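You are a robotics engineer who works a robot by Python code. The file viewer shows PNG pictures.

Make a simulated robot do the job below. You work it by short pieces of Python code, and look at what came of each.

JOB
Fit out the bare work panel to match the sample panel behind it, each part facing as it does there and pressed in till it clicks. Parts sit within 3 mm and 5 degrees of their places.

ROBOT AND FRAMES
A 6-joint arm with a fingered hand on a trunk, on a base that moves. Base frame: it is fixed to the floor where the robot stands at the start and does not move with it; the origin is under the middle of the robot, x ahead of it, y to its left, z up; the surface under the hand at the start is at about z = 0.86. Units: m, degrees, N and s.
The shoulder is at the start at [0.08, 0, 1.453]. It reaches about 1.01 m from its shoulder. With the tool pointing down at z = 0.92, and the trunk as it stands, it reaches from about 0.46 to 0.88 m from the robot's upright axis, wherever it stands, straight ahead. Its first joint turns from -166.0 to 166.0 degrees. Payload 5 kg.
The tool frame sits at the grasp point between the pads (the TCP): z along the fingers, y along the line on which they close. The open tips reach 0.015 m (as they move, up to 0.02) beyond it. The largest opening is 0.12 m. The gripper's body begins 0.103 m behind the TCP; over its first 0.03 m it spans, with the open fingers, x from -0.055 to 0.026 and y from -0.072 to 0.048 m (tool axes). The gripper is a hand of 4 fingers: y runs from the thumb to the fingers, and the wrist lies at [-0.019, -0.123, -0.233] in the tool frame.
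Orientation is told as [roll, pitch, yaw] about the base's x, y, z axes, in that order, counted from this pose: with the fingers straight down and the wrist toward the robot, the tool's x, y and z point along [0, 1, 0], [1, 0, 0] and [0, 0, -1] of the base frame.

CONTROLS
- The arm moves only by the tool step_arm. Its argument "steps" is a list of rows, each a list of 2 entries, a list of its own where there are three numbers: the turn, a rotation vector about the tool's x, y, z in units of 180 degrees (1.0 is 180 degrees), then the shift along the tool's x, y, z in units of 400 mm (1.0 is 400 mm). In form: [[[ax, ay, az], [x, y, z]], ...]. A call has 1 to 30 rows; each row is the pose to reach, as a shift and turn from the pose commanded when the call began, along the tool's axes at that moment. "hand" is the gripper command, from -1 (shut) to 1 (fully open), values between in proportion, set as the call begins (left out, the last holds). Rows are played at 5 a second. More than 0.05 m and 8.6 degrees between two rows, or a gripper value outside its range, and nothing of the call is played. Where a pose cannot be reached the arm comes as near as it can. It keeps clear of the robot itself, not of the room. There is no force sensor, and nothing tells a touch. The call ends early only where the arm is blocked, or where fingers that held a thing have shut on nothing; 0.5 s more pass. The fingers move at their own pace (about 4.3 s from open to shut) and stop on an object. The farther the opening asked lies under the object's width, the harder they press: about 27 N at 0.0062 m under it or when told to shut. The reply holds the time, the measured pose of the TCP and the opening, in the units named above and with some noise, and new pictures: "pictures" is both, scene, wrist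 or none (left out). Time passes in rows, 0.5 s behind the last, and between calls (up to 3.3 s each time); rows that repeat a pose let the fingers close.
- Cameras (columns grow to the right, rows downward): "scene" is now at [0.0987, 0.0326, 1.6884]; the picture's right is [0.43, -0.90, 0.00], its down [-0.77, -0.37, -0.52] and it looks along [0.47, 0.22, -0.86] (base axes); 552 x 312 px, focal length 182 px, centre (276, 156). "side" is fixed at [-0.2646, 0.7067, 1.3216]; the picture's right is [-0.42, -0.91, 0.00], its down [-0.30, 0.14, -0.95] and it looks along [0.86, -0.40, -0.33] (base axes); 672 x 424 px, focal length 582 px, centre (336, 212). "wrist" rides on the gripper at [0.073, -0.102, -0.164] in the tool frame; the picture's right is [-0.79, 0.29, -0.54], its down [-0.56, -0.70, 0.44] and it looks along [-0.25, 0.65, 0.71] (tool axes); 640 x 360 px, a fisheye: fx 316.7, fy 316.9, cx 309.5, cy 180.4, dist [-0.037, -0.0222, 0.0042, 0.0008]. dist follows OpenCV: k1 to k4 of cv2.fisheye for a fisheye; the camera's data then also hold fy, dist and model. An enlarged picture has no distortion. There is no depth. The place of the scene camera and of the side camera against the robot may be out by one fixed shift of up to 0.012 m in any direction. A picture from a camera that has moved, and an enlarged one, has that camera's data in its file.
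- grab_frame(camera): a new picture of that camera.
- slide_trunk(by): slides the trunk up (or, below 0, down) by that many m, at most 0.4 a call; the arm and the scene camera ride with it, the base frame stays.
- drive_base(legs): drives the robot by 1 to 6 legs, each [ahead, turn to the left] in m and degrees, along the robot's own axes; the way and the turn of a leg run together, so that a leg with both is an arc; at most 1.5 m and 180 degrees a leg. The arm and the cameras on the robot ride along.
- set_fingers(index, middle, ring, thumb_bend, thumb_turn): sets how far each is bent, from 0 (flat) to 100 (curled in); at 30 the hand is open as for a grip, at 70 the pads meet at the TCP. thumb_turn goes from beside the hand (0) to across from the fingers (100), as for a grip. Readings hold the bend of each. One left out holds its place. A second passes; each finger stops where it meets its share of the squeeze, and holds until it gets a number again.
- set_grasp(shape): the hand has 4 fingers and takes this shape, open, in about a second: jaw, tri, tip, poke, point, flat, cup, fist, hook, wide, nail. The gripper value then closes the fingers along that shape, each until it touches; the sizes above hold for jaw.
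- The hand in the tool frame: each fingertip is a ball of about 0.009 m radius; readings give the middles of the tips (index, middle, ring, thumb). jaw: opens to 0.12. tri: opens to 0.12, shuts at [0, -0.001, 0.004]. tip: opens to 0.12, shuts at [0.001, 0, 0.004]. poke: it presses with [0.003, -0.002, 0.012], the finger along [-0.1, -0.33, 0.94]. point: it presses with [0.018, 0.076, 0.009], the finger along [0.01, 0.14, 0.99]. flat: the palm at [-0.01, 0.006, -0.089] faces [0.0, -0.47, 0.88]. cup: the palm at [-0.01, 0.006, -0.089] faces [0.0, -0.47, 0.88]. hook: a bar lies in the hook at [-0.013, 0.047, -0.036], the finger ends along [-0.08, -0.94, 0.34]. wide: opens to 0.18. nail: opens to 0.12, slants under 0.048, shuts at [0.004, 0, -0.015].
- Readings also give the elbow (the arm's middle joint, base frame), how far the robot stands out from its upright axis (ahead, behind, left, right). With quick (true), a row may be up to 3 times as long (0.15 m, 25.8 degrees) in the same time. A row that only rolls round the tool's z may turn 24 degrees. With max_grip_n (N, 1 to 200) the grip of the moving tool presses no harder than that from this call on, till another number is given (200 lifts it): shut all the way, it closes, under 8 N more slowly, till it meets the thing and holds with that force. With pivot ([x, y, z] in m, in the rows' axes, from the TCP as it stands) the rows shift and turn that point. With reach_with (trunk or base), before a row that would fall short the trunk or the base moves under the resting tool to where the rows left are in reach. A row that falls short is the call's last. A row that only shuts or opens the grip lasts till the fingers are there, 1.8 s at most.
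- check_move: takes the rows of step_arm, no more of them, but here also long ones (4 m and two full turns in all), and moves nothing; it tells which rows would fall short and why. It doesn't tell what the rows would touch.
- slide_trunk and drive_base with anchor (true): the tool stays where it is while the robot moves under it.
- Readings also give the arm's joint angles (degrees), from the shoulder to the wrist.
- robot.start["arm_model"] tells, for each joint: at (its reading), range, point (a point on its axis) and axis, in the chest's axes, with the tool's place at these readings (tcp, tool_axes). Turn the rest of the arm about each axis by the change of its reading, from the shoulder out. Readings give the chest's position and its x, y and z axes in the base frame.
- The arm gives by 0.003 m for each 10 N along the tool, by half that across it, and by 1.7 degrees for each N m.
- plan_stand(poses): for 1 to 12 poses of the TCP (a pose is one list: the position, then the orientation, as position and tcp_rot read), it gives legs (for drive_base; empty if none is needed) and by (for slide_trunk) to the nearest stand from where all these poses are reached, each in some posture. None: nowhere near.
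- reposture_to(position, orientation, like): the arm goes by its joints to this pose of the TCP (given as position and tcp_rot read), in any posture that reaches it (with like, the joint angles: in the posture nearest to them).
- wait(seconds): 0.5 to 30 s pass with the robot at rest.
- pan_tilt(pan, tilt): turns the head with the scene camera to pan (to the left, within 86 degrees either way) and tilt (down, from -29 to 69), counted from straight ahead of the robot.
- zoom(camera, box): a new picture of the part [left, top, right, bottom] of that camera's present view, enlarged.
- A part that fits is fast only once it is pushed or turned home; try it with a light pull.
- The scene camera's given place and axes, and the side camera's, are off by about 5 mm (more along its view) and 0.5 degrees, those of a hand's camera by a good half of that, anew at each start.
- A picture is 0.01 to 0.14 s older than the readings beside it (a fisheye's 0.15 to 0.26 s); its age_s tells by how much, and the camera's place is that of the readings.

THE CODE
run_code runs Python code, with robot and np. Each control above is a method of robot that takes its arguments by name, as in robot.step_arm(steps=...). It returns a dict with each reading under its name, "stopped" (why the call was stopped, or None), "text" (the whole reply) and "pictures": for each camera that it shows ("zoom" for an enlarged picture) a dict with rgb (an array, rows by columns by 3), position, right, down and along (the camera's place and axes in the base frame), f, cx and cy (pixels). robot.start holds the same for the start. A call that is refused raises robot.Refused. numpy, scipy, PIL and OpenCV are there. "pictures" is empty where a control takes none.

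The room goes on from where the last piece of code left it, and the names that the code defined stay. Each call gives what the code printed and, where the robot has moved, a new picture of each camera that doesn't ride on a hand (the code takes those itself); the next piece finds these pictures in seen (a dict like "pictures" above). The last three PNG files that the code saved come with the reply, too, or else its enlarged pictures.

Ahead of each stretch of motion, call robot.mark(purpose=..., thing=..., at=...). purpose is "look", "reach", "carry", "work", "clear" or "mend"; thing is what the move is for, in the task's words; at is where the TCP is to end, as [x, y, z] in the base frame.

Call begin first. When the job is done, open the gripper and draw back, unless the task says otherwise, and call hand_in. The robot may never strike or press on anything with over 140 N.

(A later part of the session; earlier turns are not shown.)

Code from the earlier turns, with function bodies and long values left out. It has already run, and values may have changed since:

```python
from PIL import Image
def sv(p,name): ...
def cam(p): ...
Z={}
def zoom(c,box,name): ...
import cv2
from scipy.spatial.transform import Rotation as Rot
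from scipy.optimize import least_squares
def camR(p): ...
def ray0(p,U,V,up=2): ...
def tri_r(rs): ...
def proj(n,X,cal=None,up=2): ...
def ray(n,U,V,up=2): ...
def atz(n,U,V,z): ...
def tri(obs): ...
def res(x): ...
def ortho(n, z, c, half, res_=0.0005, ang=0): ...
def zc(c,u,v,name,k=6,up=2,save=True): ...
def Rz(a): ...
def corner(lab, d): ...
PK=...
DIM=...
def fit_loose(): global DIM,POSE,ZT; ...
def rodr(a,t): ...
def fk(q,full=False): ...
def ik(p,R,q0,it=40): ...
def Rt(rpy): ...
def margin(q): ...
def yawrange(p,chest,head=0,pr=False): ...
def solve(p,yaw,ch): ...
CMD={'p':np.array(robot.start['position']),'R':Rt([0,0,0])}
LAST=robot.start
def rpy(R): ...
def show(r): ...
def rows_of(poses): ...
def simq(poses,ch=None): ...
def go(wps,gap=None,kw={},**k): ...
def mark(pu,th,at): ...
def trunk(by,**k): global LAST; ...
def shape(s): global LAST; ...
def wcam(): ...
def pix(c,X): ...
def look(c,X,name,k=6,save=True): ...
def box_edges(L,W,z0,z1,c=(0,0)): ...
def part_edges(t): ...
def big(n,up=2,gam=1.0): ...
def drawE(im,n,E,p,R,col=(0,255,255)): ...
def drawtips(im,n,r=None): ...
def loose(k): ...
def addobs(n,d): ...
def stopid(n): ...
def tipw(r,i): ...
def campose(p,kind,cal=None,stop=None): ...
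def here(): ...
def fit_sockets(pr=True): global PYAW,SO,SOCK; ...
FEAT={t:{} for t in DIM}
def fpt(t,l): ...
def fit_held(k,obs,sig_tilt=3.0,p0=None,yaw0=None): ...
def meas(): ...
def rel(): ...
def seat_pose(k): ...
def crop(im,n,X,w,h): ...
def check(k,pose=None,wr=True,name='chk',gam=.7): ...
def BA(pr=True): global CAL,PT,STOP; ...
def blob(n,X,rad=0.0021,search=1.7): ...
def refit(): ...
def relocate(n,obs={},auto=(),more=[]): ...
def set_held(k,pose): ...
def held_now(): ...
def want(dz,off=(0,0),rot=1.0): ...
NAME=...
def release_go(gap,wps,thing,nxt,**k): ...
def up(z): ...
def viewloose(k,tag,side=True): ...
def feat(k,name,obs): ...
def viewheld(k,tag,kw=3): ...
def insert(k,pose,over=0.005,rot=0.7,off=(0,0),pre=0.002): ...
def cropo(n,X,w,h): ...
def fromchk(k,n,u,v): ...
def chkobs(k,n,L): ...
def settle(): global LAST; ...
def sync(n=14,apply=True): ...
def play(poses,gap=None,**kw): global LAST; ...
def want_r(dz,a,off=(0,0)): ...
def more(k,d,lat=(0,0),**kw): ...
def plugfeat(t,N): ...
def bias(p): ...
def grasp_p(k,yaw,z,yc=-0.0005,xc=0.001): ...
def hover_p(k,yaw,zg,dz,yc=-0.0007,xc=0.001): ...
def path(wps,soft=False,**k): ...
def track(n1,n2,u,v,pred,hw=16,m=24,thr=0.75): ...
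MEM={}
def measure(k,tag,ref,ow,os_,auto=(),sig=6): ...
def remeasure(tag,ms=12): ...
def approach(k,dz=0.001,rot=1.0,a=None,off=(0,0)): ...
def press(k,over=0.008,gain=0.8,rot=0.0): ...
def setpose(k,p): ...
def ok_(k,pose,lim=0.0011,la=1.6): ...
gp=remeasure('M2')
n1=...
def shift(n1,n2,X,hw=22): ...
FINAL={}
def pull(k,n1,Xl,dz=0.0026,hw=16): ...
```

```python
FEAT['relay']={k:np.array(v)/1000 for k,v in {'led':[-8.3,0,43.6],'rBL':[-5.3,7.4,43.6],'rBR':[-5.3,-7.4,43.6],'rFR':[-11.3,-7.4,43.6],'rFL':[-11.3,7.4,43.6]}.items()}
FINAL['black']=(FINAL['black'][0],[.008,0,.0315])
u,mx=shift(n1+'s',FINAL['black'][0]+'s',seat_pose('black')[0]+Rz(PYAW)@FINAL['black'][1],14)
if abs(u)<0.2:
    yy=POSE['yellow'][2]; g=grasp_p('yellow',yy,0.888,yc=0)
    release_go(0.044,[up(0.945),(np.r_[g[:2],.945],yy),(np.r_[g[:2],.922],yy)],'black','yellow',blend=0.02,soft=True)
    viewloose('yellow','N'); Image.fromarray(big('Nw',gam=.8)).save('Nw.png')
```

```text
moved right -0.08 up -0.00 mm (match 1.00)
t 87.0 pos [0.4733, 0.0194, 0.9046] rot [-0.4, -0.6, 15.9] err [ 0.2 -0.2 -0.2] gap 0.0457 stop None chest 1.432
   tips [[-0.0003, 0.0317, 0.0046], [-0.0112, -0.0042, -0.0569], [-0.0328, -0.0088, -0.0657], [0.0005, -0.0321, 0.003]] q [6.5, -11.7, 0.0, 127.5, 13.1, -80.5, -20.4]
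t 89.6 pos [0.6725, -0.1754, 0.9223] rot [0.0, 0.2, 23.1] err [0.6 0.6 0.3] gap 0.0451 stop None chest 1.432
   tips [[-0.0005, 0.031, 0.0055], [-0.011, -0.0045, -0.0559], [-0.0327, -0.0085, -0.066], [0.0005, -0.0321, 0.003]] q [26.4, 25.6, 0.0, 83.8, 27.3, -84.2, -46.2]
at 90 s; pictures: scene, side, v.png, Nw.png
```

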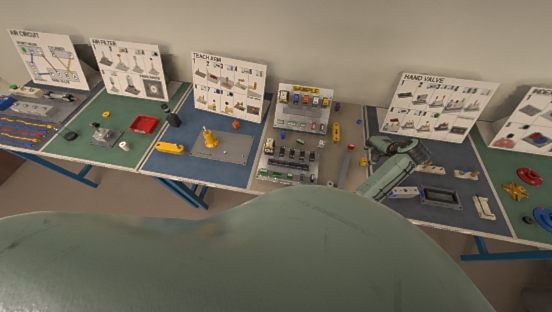

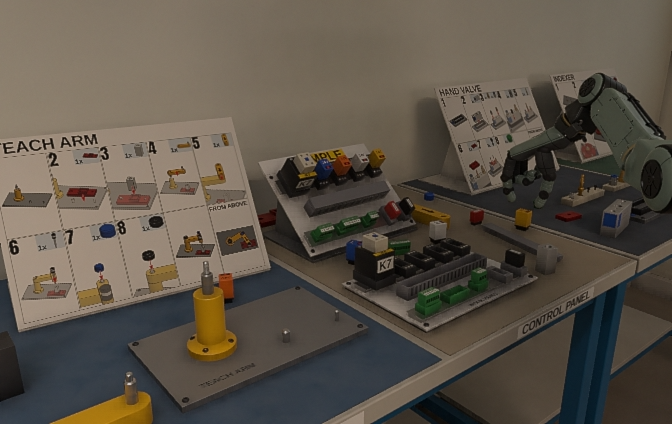

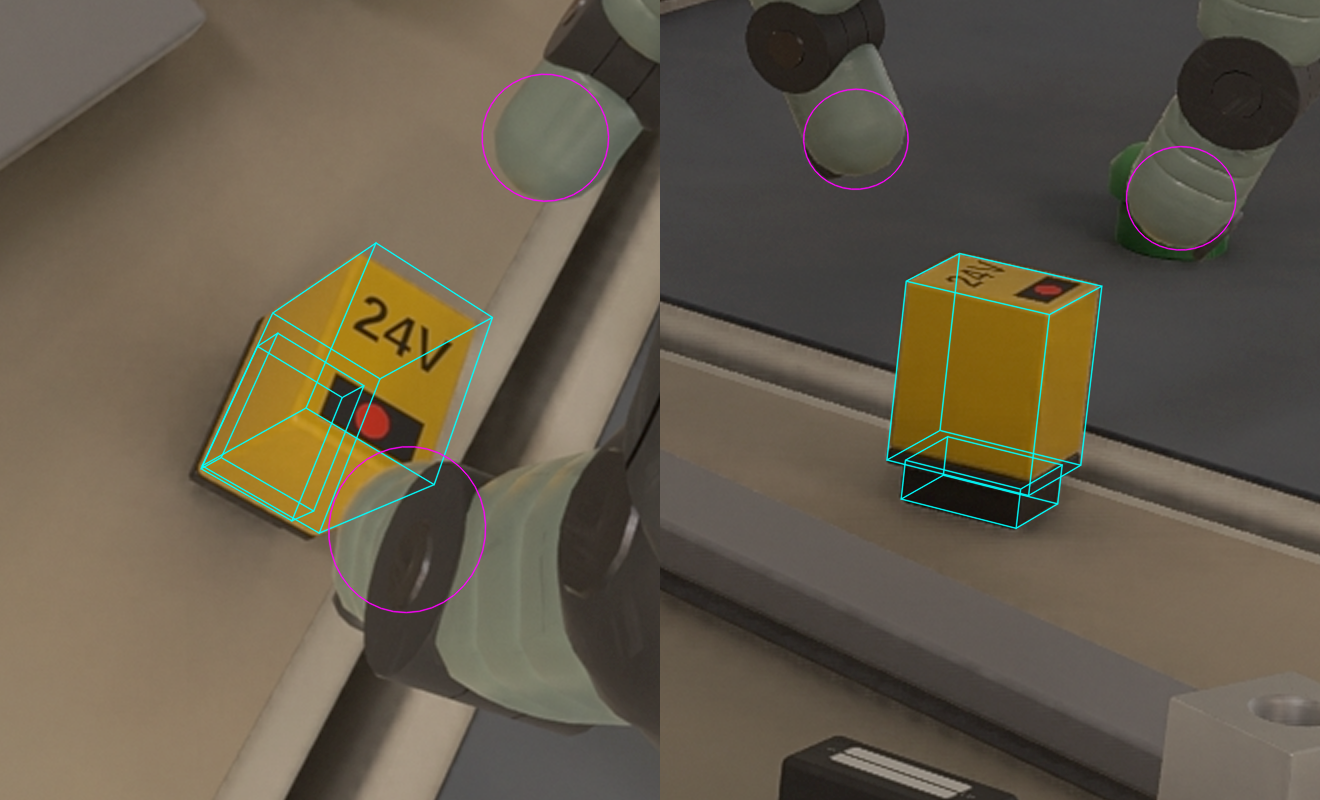

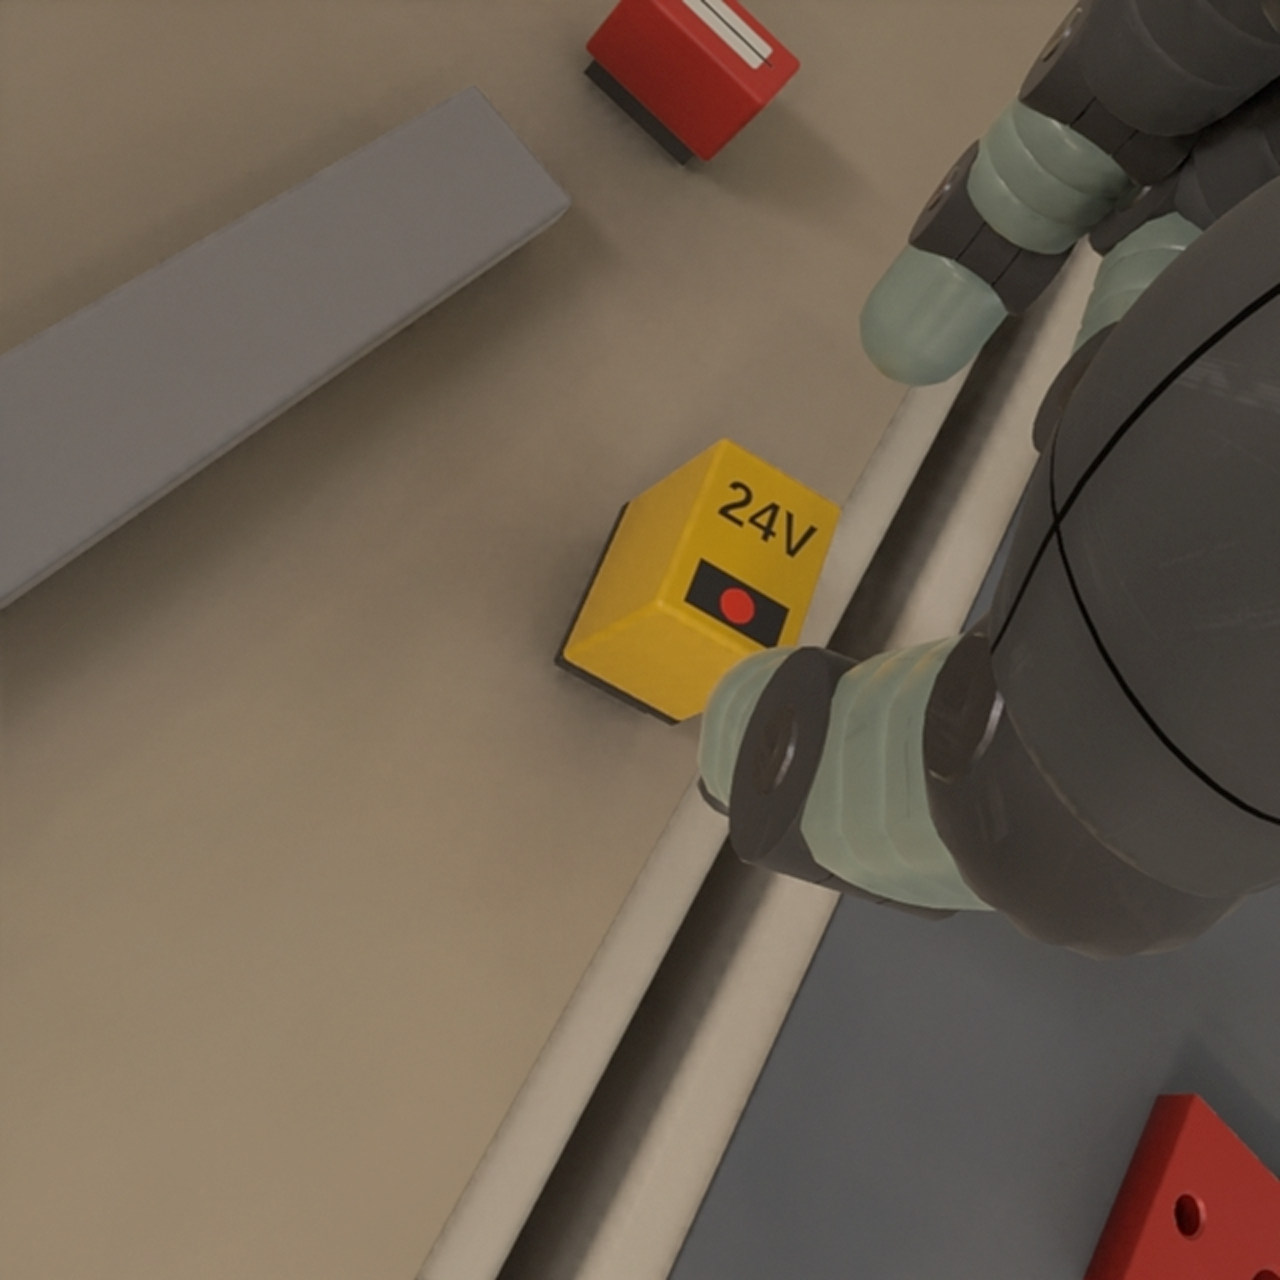

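```python
POSE['yellow'][:2]+=(Rt([0,0,yy])@[.0013,-.001,0])[:2]
g=grasp_p('yellow',yy,0.8845,yc=0); mark('reach',NAME['yellow'],g)
go([(g,yy)],v=0.018); play(here(),gap=0)
if 0.018<LAST['finger_gap']<0.03:
    h=hover_p('yellow',PYAW,0.8845,0.007,yc=0); mark('carry',NAME['yellow'],h)
    go([up(0.942),(np.r_[h[:2],0.942],PYAW),(h,PYAW)],blend=0.03,soft=True)
    settle(); viewheld('yellow','O')
```

```text
t 90.8 pos [0.6693, -0.1741, 0.8851] rot [0.1, 0.2, 23.1] err [-1.2  1.1  0.4] gap 0.0451 stop None chest 1.432
   tips [[-0.0005, 0.031, 0.0055], [-0.011, -0.0045, -0.0559], [-0.0327, -0.0085, -0.066], [0.0005, -0.0321, 0.003]] q [26.5, 24.1, 0.0, 79.6, 27.7, -79.2, -48.9]
t 92.5 pos [0.6695, -0.1743, 0.8851] rot [0.0, 0.1, 23.1] err [-1.   0.9  0.4] gap 0.0215 stop None chest 1.432
   tips [[0.0016, 0.0184, 0.0049], [-0.0099, -0.004, -0.0619], [-0.0336, -0.0083, -0.0717], [0.0006, -0.0214, 0.0032]] q [26.5, 24.1, 0.0, 79.6, 27.7, -79.2, -48.9]
t 95.0 pos [0.5948, 0.0596, 0.9252] rot [0.3, -0.1, 14.6] err [-0.7 -0.1  0.4] gap 0.0205 stop None chest 1.432
   tips [[0.0016, 0.0184, 0.0049], [-0.0114, -0.0024, -0.0697], [-0.0335, -0.0051, -0.078], [0.0006, -0.0214, 0.0032]] q [-1.3, 6.4, 0.0, 112.1, 8.3, -82.2, -11.7]
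t 95.5 pos [0.5949, 0.0595, 0.9255] rot [0.3, -0.2, 14.7] err [-0.6 -0.2  0.7] gap 0.0205 stop None chest 1.432
   tips [[0.0016, 0.0184, 0.0049], [-0.0114, -0.0024, -0.0697], [-0.0335, -0.0051, -0.078], [0.0006, -0.0214, 0.0032]] q [-1.2, 6.4, 0.0, 112.1, 8.3, -82.2, -11.8]
at 96 s; pictures: scene, side, Ow.png, Os.png
```

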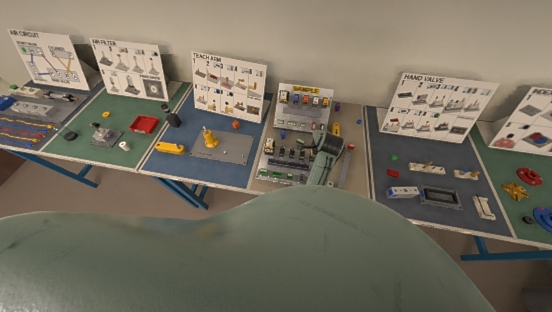

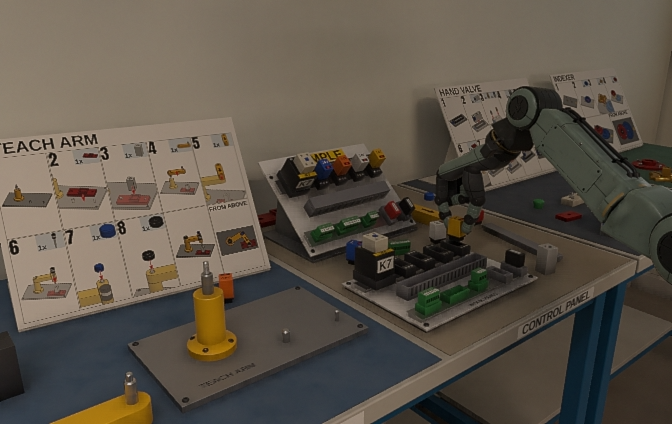

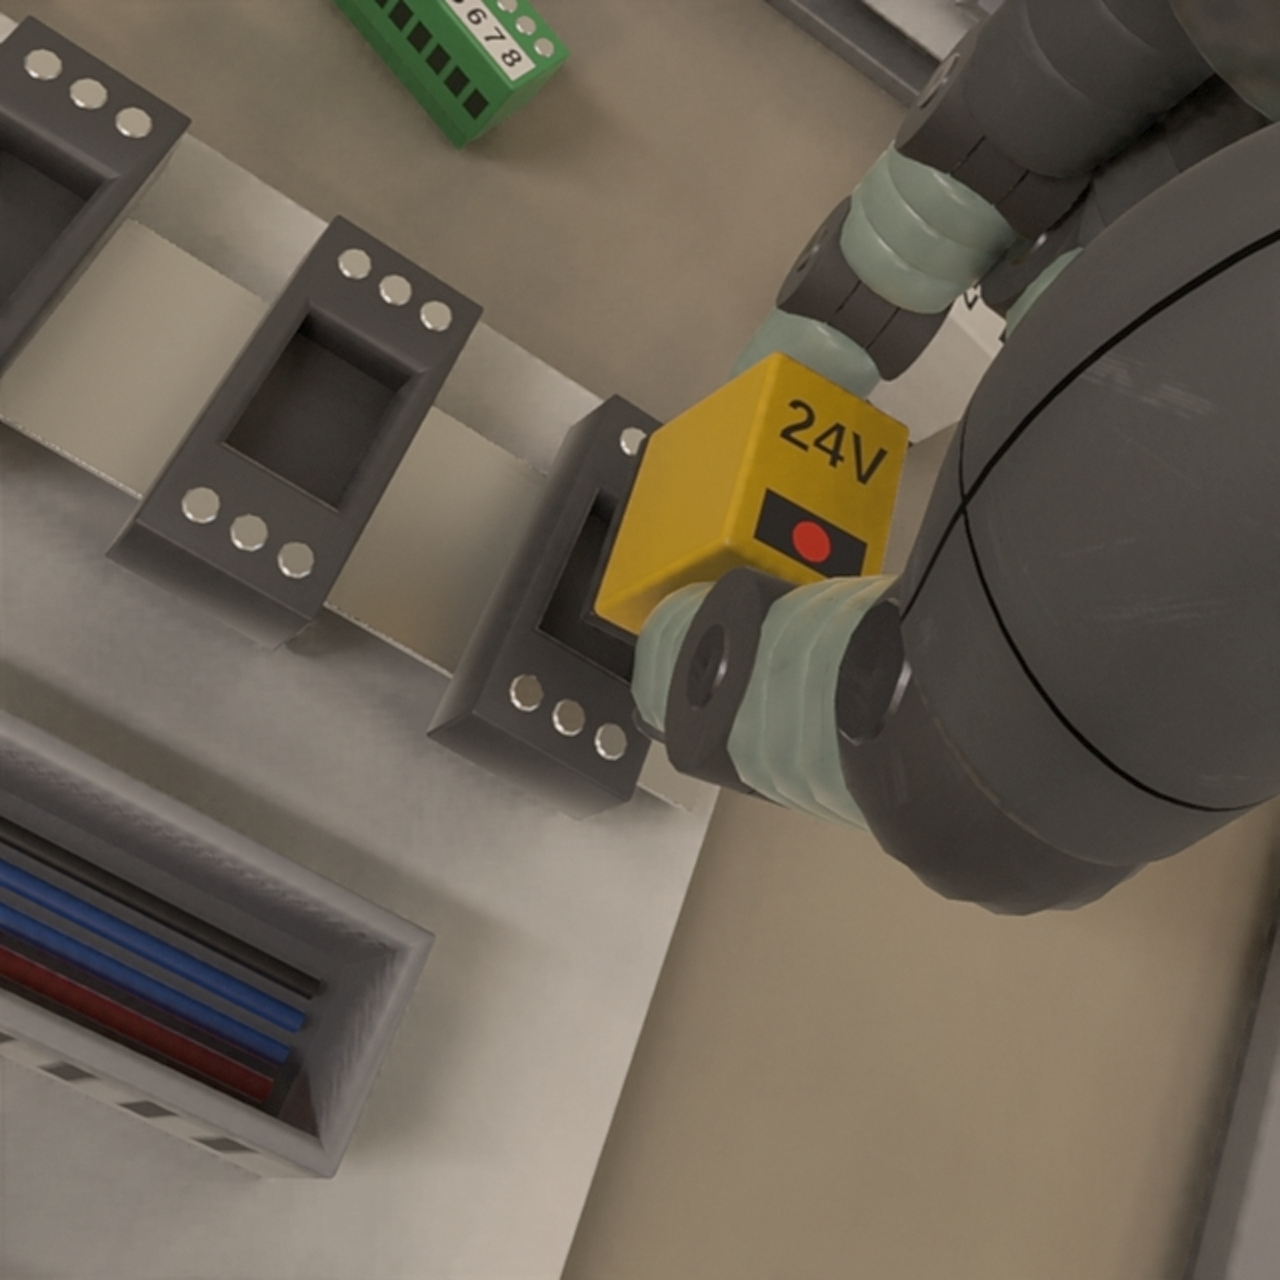

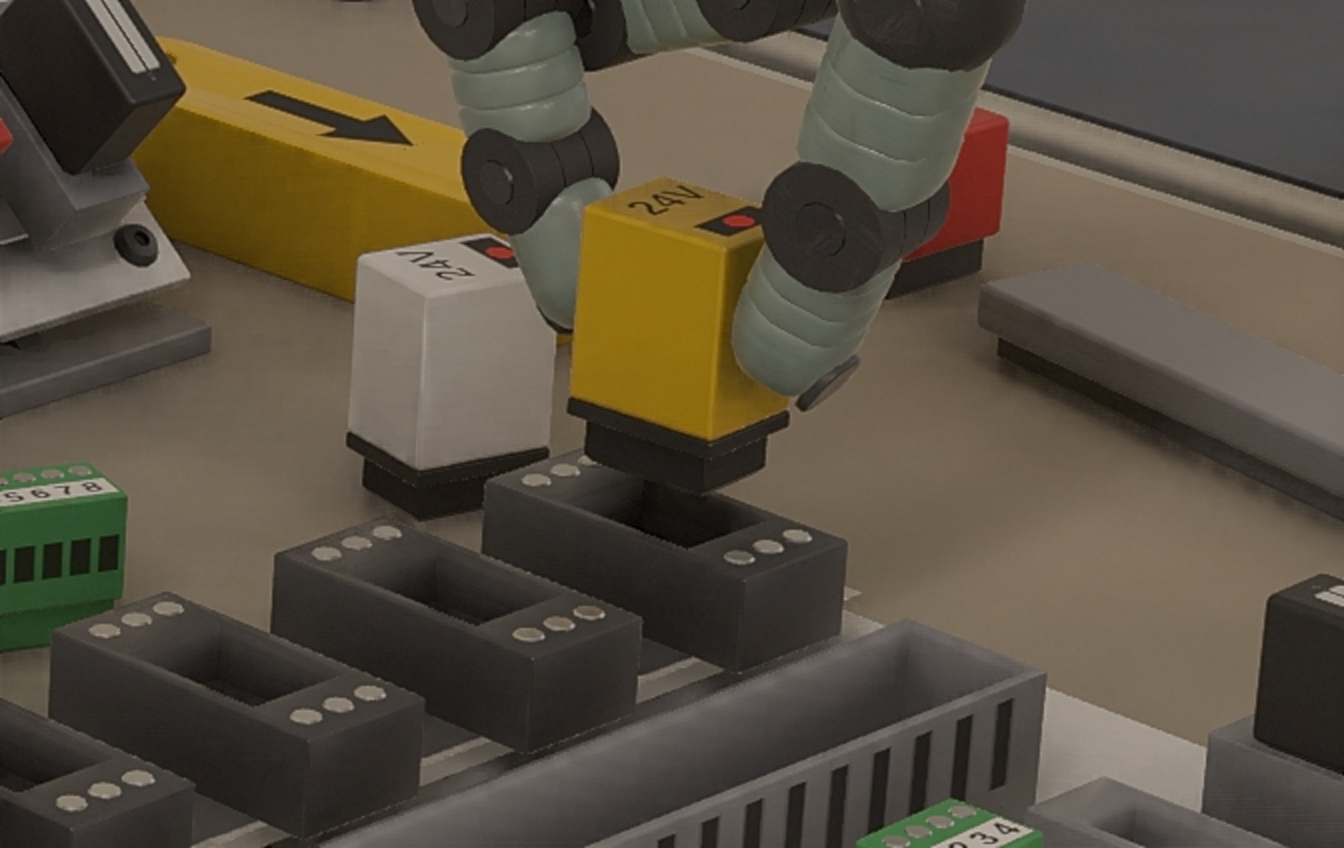

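```python
ref={'s2b':(88,93),'s3b':(395,290),'s3f':(248,532),'s4f':(568,717),'_coverBR':(436,935),'_coverFR':(333,1178)}
relocate('Ow',ref)
ow={'led':(811,541),'rBL':(767,488),'rBR':(868,542),'rFL':(753,539),'tBL':(777,351),'tBR':(911,429),'hFL':(582,616)}
os_={'led':(739,220),'rBL':(693,227),'rBR':(740,206),'rFL':(725,237),'tBL':(585,208),'tBR':(665,175),'gBL':(568,398),'gFR':(790,409),'hBL':(566,411),'hFL':(709,458),'hFR':(789,423),'fBL':(583,454),'fFL':(699,493),'fFR':(764,466)}
G=[[('Ow',l,*v) for l,v in ow.items()]+[('Os',l,*v) for l,v in os_.items()],
 [('w1','led',305,42),('w1','rBL',266,50),('w1','rBR',311,21),('w1','rFR',343,31),('w1','rFL',298,61),('w1','tBL',148,42),('w1','tFR',367,27),('w1','gBL',146,231),('w1','gFR',362,221),('w1','hBL',146,245),('w1','hFL',301,282),('w1','hFR',362,235),('w1','fFL',293,316),('w1','fBL',166,290),('w1','fFR',341,279),('r2','led',961,690),('r2','rBL',936,681),('r2','rBR',983,680),('r2','rFR',986,700),('r2','rFL',939,702),('r2','tBL',918,623),('r2','tBR',986,622),('r2','hFL',888,745),('C1','led',1076,1236),('C1','rFL',1054,1174),('C1','rBL',1086,1174),('C1','tBL',1173,1144),('C1','hFL',893,1149),('C1','fFL',880,1168),('Ew','led',917,1260),('Ew','rFL',899,1201),('Ew','rBL',932,1200),('Ew','tBL',1018,1171),('Ew','hFL',755,1174),('Ew','fFL',743,1191)]]
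def relF(d):
    F={'led':np.array([d[0],0,d[1]])}
    for a,sx in(('B',1),('F',-1)):
        for b,sy in(('L',1),('R',-1)):
            F['r'+a+b]=np.array([d[0]+sx*d[2],sy*d[3],d[1]]); F['t'+a+b]=np.array([sx*d[4],sy*d[5],d[6]])
            F['g'+a+b]=np.array([sx*d[7],sy*d[8],d[9]]); F['h'+a+b]=np.array([sx*d[7],sy*d[8],d[10]]); F['f'+a+b]=np.array([sx*d[11],sy*d[12],0])
    return {k:v/1000 for k,v in F.items()}
def res(x):
    F=relF(x[:13]); r=[]
    P=[(SOCK['yellow']+Rz(PYAW)@x[13:16]/1000,Rz(PYAW)@Rot.from_rotvec(x[16:19],degrees=True).as_matrix()),(loose('blue')[0]+x[19:22]/1000,Rz(POSE['blue'][2]+x[22]))]
    for ob,(p,R) in zip(G,P):
        for n,l,u,v in ob: r+=list(proj(n,p+R@F[l])[0]-[u+.5,v+.5])
    return np.array(r)
s=least_squares(res,np.r_[-8.3,43.6,3,7.4,14,11,43,14.5,11.5,10,7.7,11.3,8.6,0,0,7,np.zeros(7)],loss='soft_l1',f_scale=2)
print(s.x[:13],s.x[13:19],s.x[19:]); print(np.round(s.fun).astype(int))
FEAT['relay']=relF(s.x[:13]); DIM['relay']=np.array([2*s.x[4],2*s.x[5],s.x[6],2*s.x[11],2*s.x[12],s.x[10]])/1000
measure('yellow','O',ref,ow,os_)
for k,L in(('white',[(311,305),(424,373),(338,513),(221,441)]),('yellow',[(599,490),(536,628)])):
    for uv in L: print(k,Rz(PYAW).T@(atz('Ow',*uv,SOCK[k][2])-SOCK[k])*1000)
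```

```text
reloc Ow ['s2b', 's3b', 's3f', 's4f', '_coverBR', '_coverFR'] [-0.09  2.12  1.51] [-0.2  0.7 -0.2 -0.   0.2 -0.1 -0.  -0.4 -0.4  0.5  0.8 -0.4]
[-8.4229 43.4516  3.2161  7.5329 13.5095 10.9485 42.77   13.8123 10.8706  9.8677  7.4607 11.3835  8.3959] [-0.1035 -1.0381  8.4037 -0.0632 -0.3753  4.4216] [-0.1632  0.1701  0.2324 -0.5019]
[ 0 -1 -1  1 -1  2  0 -2 -1 -1  1  0  1  1 -1  1  0  0  9 -1  2  0 -2 -2 -1  0 -1 -1 -1  1  0  0 -1  0 -1  1  2  0  2  0 -1  1 -1 -1 -2  3 -2  1  2 -2  2 -1  1
 -1 -2  2  0  1  1 -1  0  1 -3 -1  1 -1 -1  0  0 -4  0  0 -1  0 -2  0 -1 -1 -1 -1 -2 -1 -2  0 -1  1  0  1  0  1  0  1  1  0  0  0  1  0 -1 -1  1  1 -1  1 -1  1
 -1  1 -1  0 -1 -1]
reloc Ow ['s2b', 's3b', 's3f', 's4f', '_coverBR', '_coverFR'] [-0.09  2.12  1.51] [-0.2  0.7 -0.2 -0.   0.2 -0.1 -0.  -0.4 -0.4  0.5  0.8 -0.4]
yellow foot vs socket (back,left,up) mm [-0.1  -1.04  8.4 ] rot [-0.06 -0.38  4.42] sd [0.2  0.25 0.12 0.28 0.22 0.32]
   res [ 0 -1 -1  1 -1  2  0 -2 -1 -1  1  0  1  1 -1  1  0  0  9 -1  2  0 -2 -2 -1  0 -1 -1 -1  1  0  0 -1  0 -1  1  2  0  2  0 -1  1]
white [11.8679  9.0061  0.    ]
white [12.2634 -9.7248  0.    ]
white [-12.5194  -8.8398   0.    ]
white [-12.1966   9.2435   0.    ]
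yellow [11.2694  8.927   0.    ]
yellow [-12.2207   9.2761   0.    ]
at 96 s; pictures: none, as the robot has not moved
```

```python
approach('yellow',rot=1.0); gp=remeasure('O2')
if ok_('yellow',gp): n1=press('yellow')
```

```text
to (array([0.5956, 0.0608, 0.9174]), array([0.0485, 0.3771, 9.9975]))
t 96.4 pos [0.5958, 0.0599, 0.9177] rot [0.2, 0.2, 10.1] err [ 0.2 -0.9  0.3] gap 0.0206 stop None chest 1.4321
   tips [[0.0016, 0.0184, 0.0049], [-0.0114, -0.0024, -0.0697], [-0.0335, -0.0051, -0.078], [0.0009, -0.0225, 0.0028]] q [-2.8, 5.9, 0.0, 111.6, 4.6, -81.0, -6.5]
t 96.9 pos [0.5957, 0.06, 0.9176] rot [0.1, 0.2, 10.2] err [ 0.1 -0.8  0.2] gap 0.0206 stop None chest 1.432
   tips [[0.0016, 0.0184, 0.0049], [-0.0114, -0.0024, -0.0697], [-0.0335, -0.0051, -0.078], [0.0009, -0.0225, 0.0028]] q [-2.8, 5.9, 0.0, 111.6, 4.6, -81.0, -6.6]
reloc O2w ['s3b', 's3f', 's4f', '_coverBR', '_coverFR'] [ 0.81 -1.04  1.32] [ 0.   0.2  0.4 -0.4 -0.3 -0.1 -1.   0.2  1.   0. ]
['w:led', 'w:rBL', 'w:rBR', 'w:rFL', 'w:tBL', 'w:hFL', 's:led', 's:rBL', 's:rBR', 's:rFL', 's:tBL', 's:tBR', 's:gBL', 's:hFR']
yellow foot vs socket (back,left,up) mm [ 0.56 -0.58  0.65] rot [-1.58 -0.15 -1.23] sd [0.25 0.28 0.15 0.32 0.29 0.51]
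   res [ 1 -1  0  0 -1  2  1 -3 -2 -1  1  1  0  1  0  0 15 -2  1  1 -4  0  3  0 -2 -1  0  1]
t 98.5 pos [0.5964, 0.0608, 0.9088] rot [0.1, -0.2, 10.1] err [ 1.4 -0.4  7.5] gap 0.0206 stop None chest 1.4305
   tips [[0.0016, 0.0184, 0.0049], [-0.0114, -0.0024, -0.0697], [-0.0335, -0.0051, -0.078], [0.0001, -0.0221, 0.0035]] q [-2.8, 5.3, 0.0, 110.4, 4.6, -78.9, -6.7]
[1.0, -0.0002, 0.0015]
at 99 s; pictures: scene, side, chk.png
```

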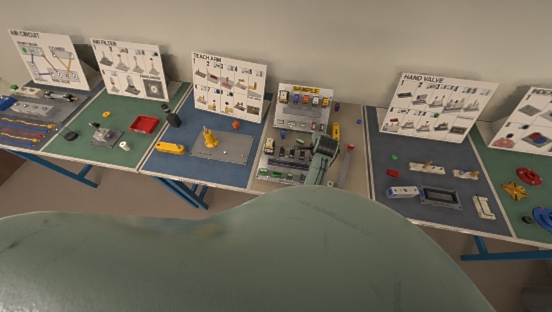

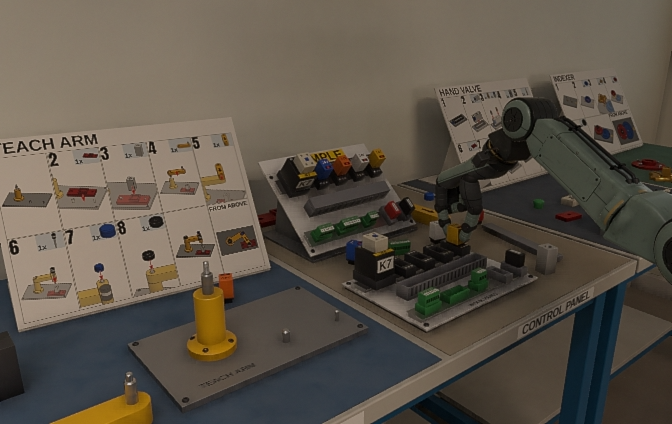

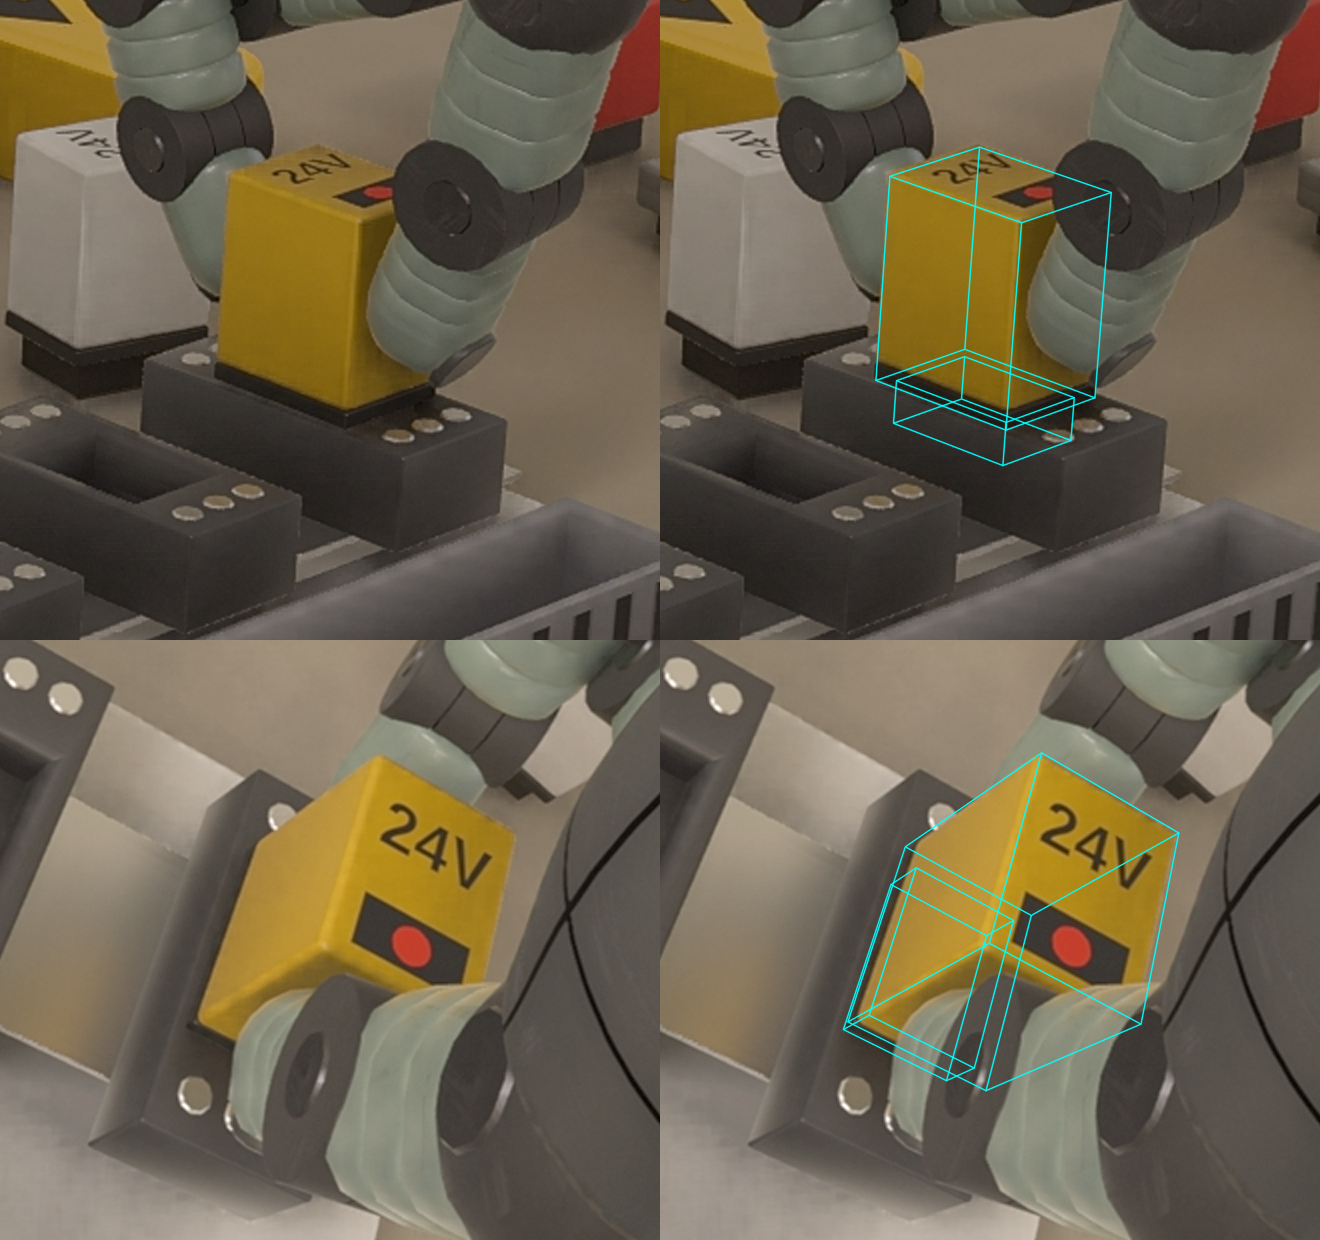

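```python
pr_=fit_held('red',[('Nw','fBL',584,71),('Nw','fFL',684,165),('Nw','wFL',754,70),('Nw','wFR',774,48),('p3','wBR',592,259),('p3','wBL',614,269),('p3','wFL',686,248),('p3','wFR',661,238)]+PK['red'][2],sig_tilt=0.3,p0=loose('red')[0],yaw0=POSE['red'][2]); setpose('red',pr_)
POSE['red'][2]-=180
if pull('yellow',n1,[.004,0,.043]):
    yr=POSE['red'][2]; g=grasp_p('red',yr,0.879,yc=0)
    release_go(0.045,[up(0.95),(np.r_[g[:2],.95],yr),(np.r_[g[:2],.912],yr)],'yellow','red',blend=0.015,soft=True)
    viewloose('red','P')
```

```text
red foot vs socket (back,left,up) mm [0.8  1.08 0.27] rot [-0.16  0.84  0.19] sd [0.24 0.23 0.15 0.35 0.35 0.56]
   res [ 3 -3  0 -3  4 -6  2 -1 -4  1  0  1  4  0  3  1  5 -2 -1 -2  2  0 -1  0  2  0 -1  1  0  1  1  0 -2  0  1  2 -2  0 -2  3]
red [ 0.7412 -0.1032 99.8001]
t 99.5 pos [0.5958, 0.061, 0.9102] rot [0.2, 0.3, 10.3] err [ 0.8 -0.2 -1.7] gap 0.0207 stop None chest 1.4293
   tips [[0.0016, 0.0184, 0.0049], [-0.0114, -0.0024, -0.0697], [-0.0335, -0.0051, -0.078], [0.0001, -0.0221, 0.0035]] q [-2.8, 5.4, 0.0, 110.9, 4.6, -79.9, -6.6]
chest tilt [1.0, 0.0001, -0.0007]
  moved right 0.09 up -0.00 mm (match 0.99)
t 101.2 pos [0.5944, 0.0605, 0.9122] rot [0.2, 0.3, 10.3] err [-0.6 -0.7  0.3] gap 0.0456 stop None chest 1.4307
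   tips [[0.0002, 0.0326, 0.0053], [-0.0109, -0.005, -0.0562], [-0.033, -0.0087, -0.0666], [0.0005, -0.0327, 0.0035]] q [-2.8, 5.5, 0.0, 111.0, 4.6, -80.1, -6.6]
t 104.9 pos [0.7385, -0.1039, 0.9114] rot [-0.1, 0.0, -80.1] err [-0.7 -1.9 -0.6] gap 0.0451 stop None chest 1.4307
   tips [[0.0002, 0.0326, 0.0053], [-0.0119, -0.0042, -0.0561], [-0.033, -0.0087, -0.0666], [0.0002, -0.0316, 0.0031]] q [-1.4, 37.3, 0.0, 61.7, -36.5, -92.3, 77.8]
at 105 s; pictures: scene, side, chk.png, v.png
```

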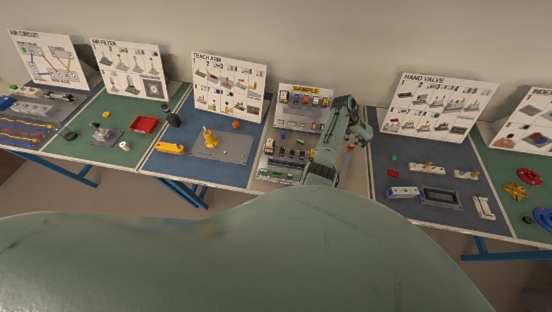

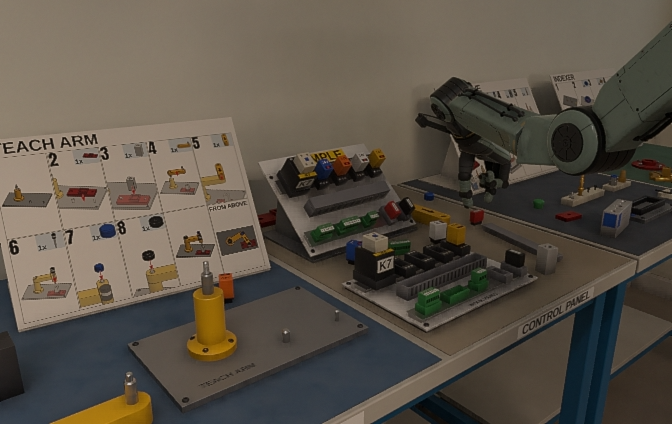

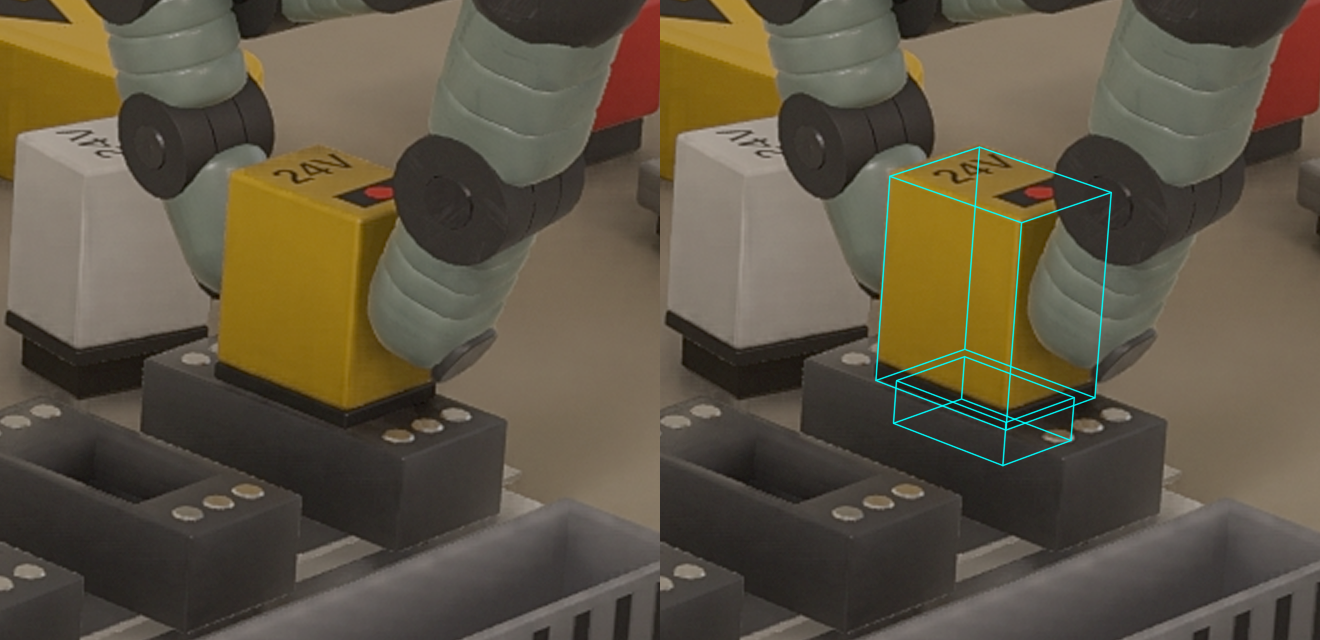

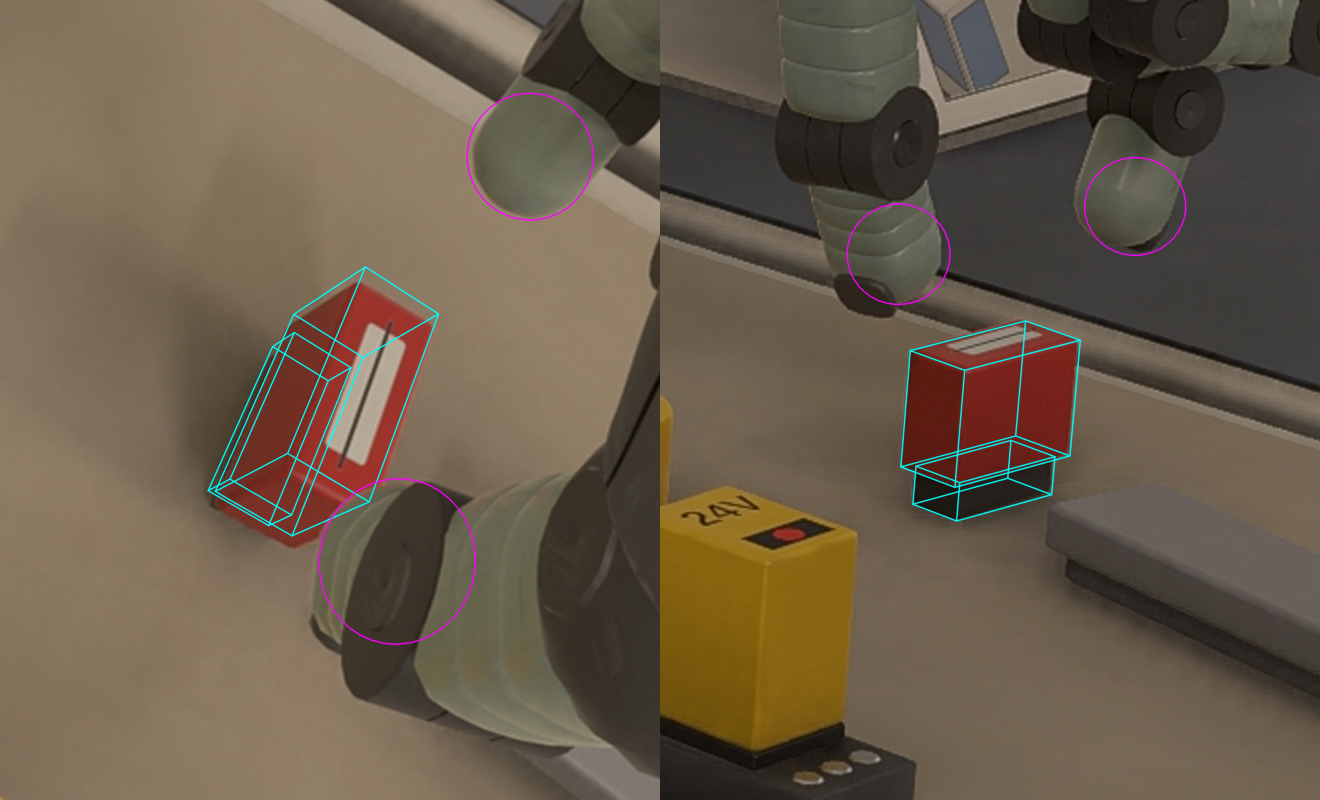

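```python
g=grasp_p('red',yr,0.879,yc=0.001); mark('reach',NAME['red'],g)
go([(g,yr)],v=0.018); play(here(),gap=0)
if 0.02<LAST['finger_gap']<0.035:
    h=hover_p('red',PYAW,0.879,0.007,yc=-0.0003); mark('carry',NAME['red'],h)
    go([up(0.952),([.52,-.01,.952],0),(np.r_[h[:2],0.95],PYAW),(h,PYAW)],blend=0.02,soft=True)
    settle(); viewheld('red','Q')
```

```text
t 106.1 pos [0.739, -0.1007, 0.8801] rot [-0.1, 0.0, -80.1] err [-0.   0.3  0.9] gap 0.0451 stop None chest 1.4307
   tips [[0.0002, 0.0326, 0.0053], [-0.0119, -0.0042, -0.0561], [-0.033, -0.0087, -0.0666], [0.0002, -0.0316, 0.0031]] q [-1.5, 37.2, 0.0, 56.3, -36.5, -87.8, 81.1]
t 107.6 pos [0.7389, -0.1008, 0.8803] rot [-0.1, 0.0, -80.1] err [-0.1  0.2  1.1] gap 0.0235 stop None chest 1.4307
   tips [[0.0072, 0.0193, 0.0052], [-0.0118, -0.004, -0.0631], [-0.0328, -0.0076, -0.0711], [-0.0026, -0.0235, 0.0029]] q [-1.5, 37.2, 0.0, 56.4, -36.5, -87.9, 81.1]
t 111.7 pos [0.4615, 0.061, 0.9178] rot [-0.2, -0.2, 14.5] err [-1.2 -1.1  0.5] gap 0.0222 stop None chest 1.4307
   tips [[0.0005, 0.0212, 0.0052], [-0.0109, -0.002, -0.0694], [-0.0327, -0.0045, -0.0777], [-0.0003, -0.0238, 0.0035]] q [-2.8, -12.5, 0.0, 130.6, 7.0, -81.5, -10.4]
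t 112.2 pos [0.4615, 0.0611, 0.9177] rot [-0.2, -0.1, 14.4] err [-1.2 -1.   0.4] gap 0.0222 stop None chest 1.4307
   tips [[0.0005, 0.0212, 0.0052], [-0.0109, -0.002, -0.0694], [-0.0327, -0.0045, -0.0777], [-0.0003, -0.0238, 0.0035]] q [-2.8, -12.6, 0.0, 130.6, 7.0, -81.5, -10.3]
at 112 s; pictures: scene, side, Qw.png, Qs.png
```

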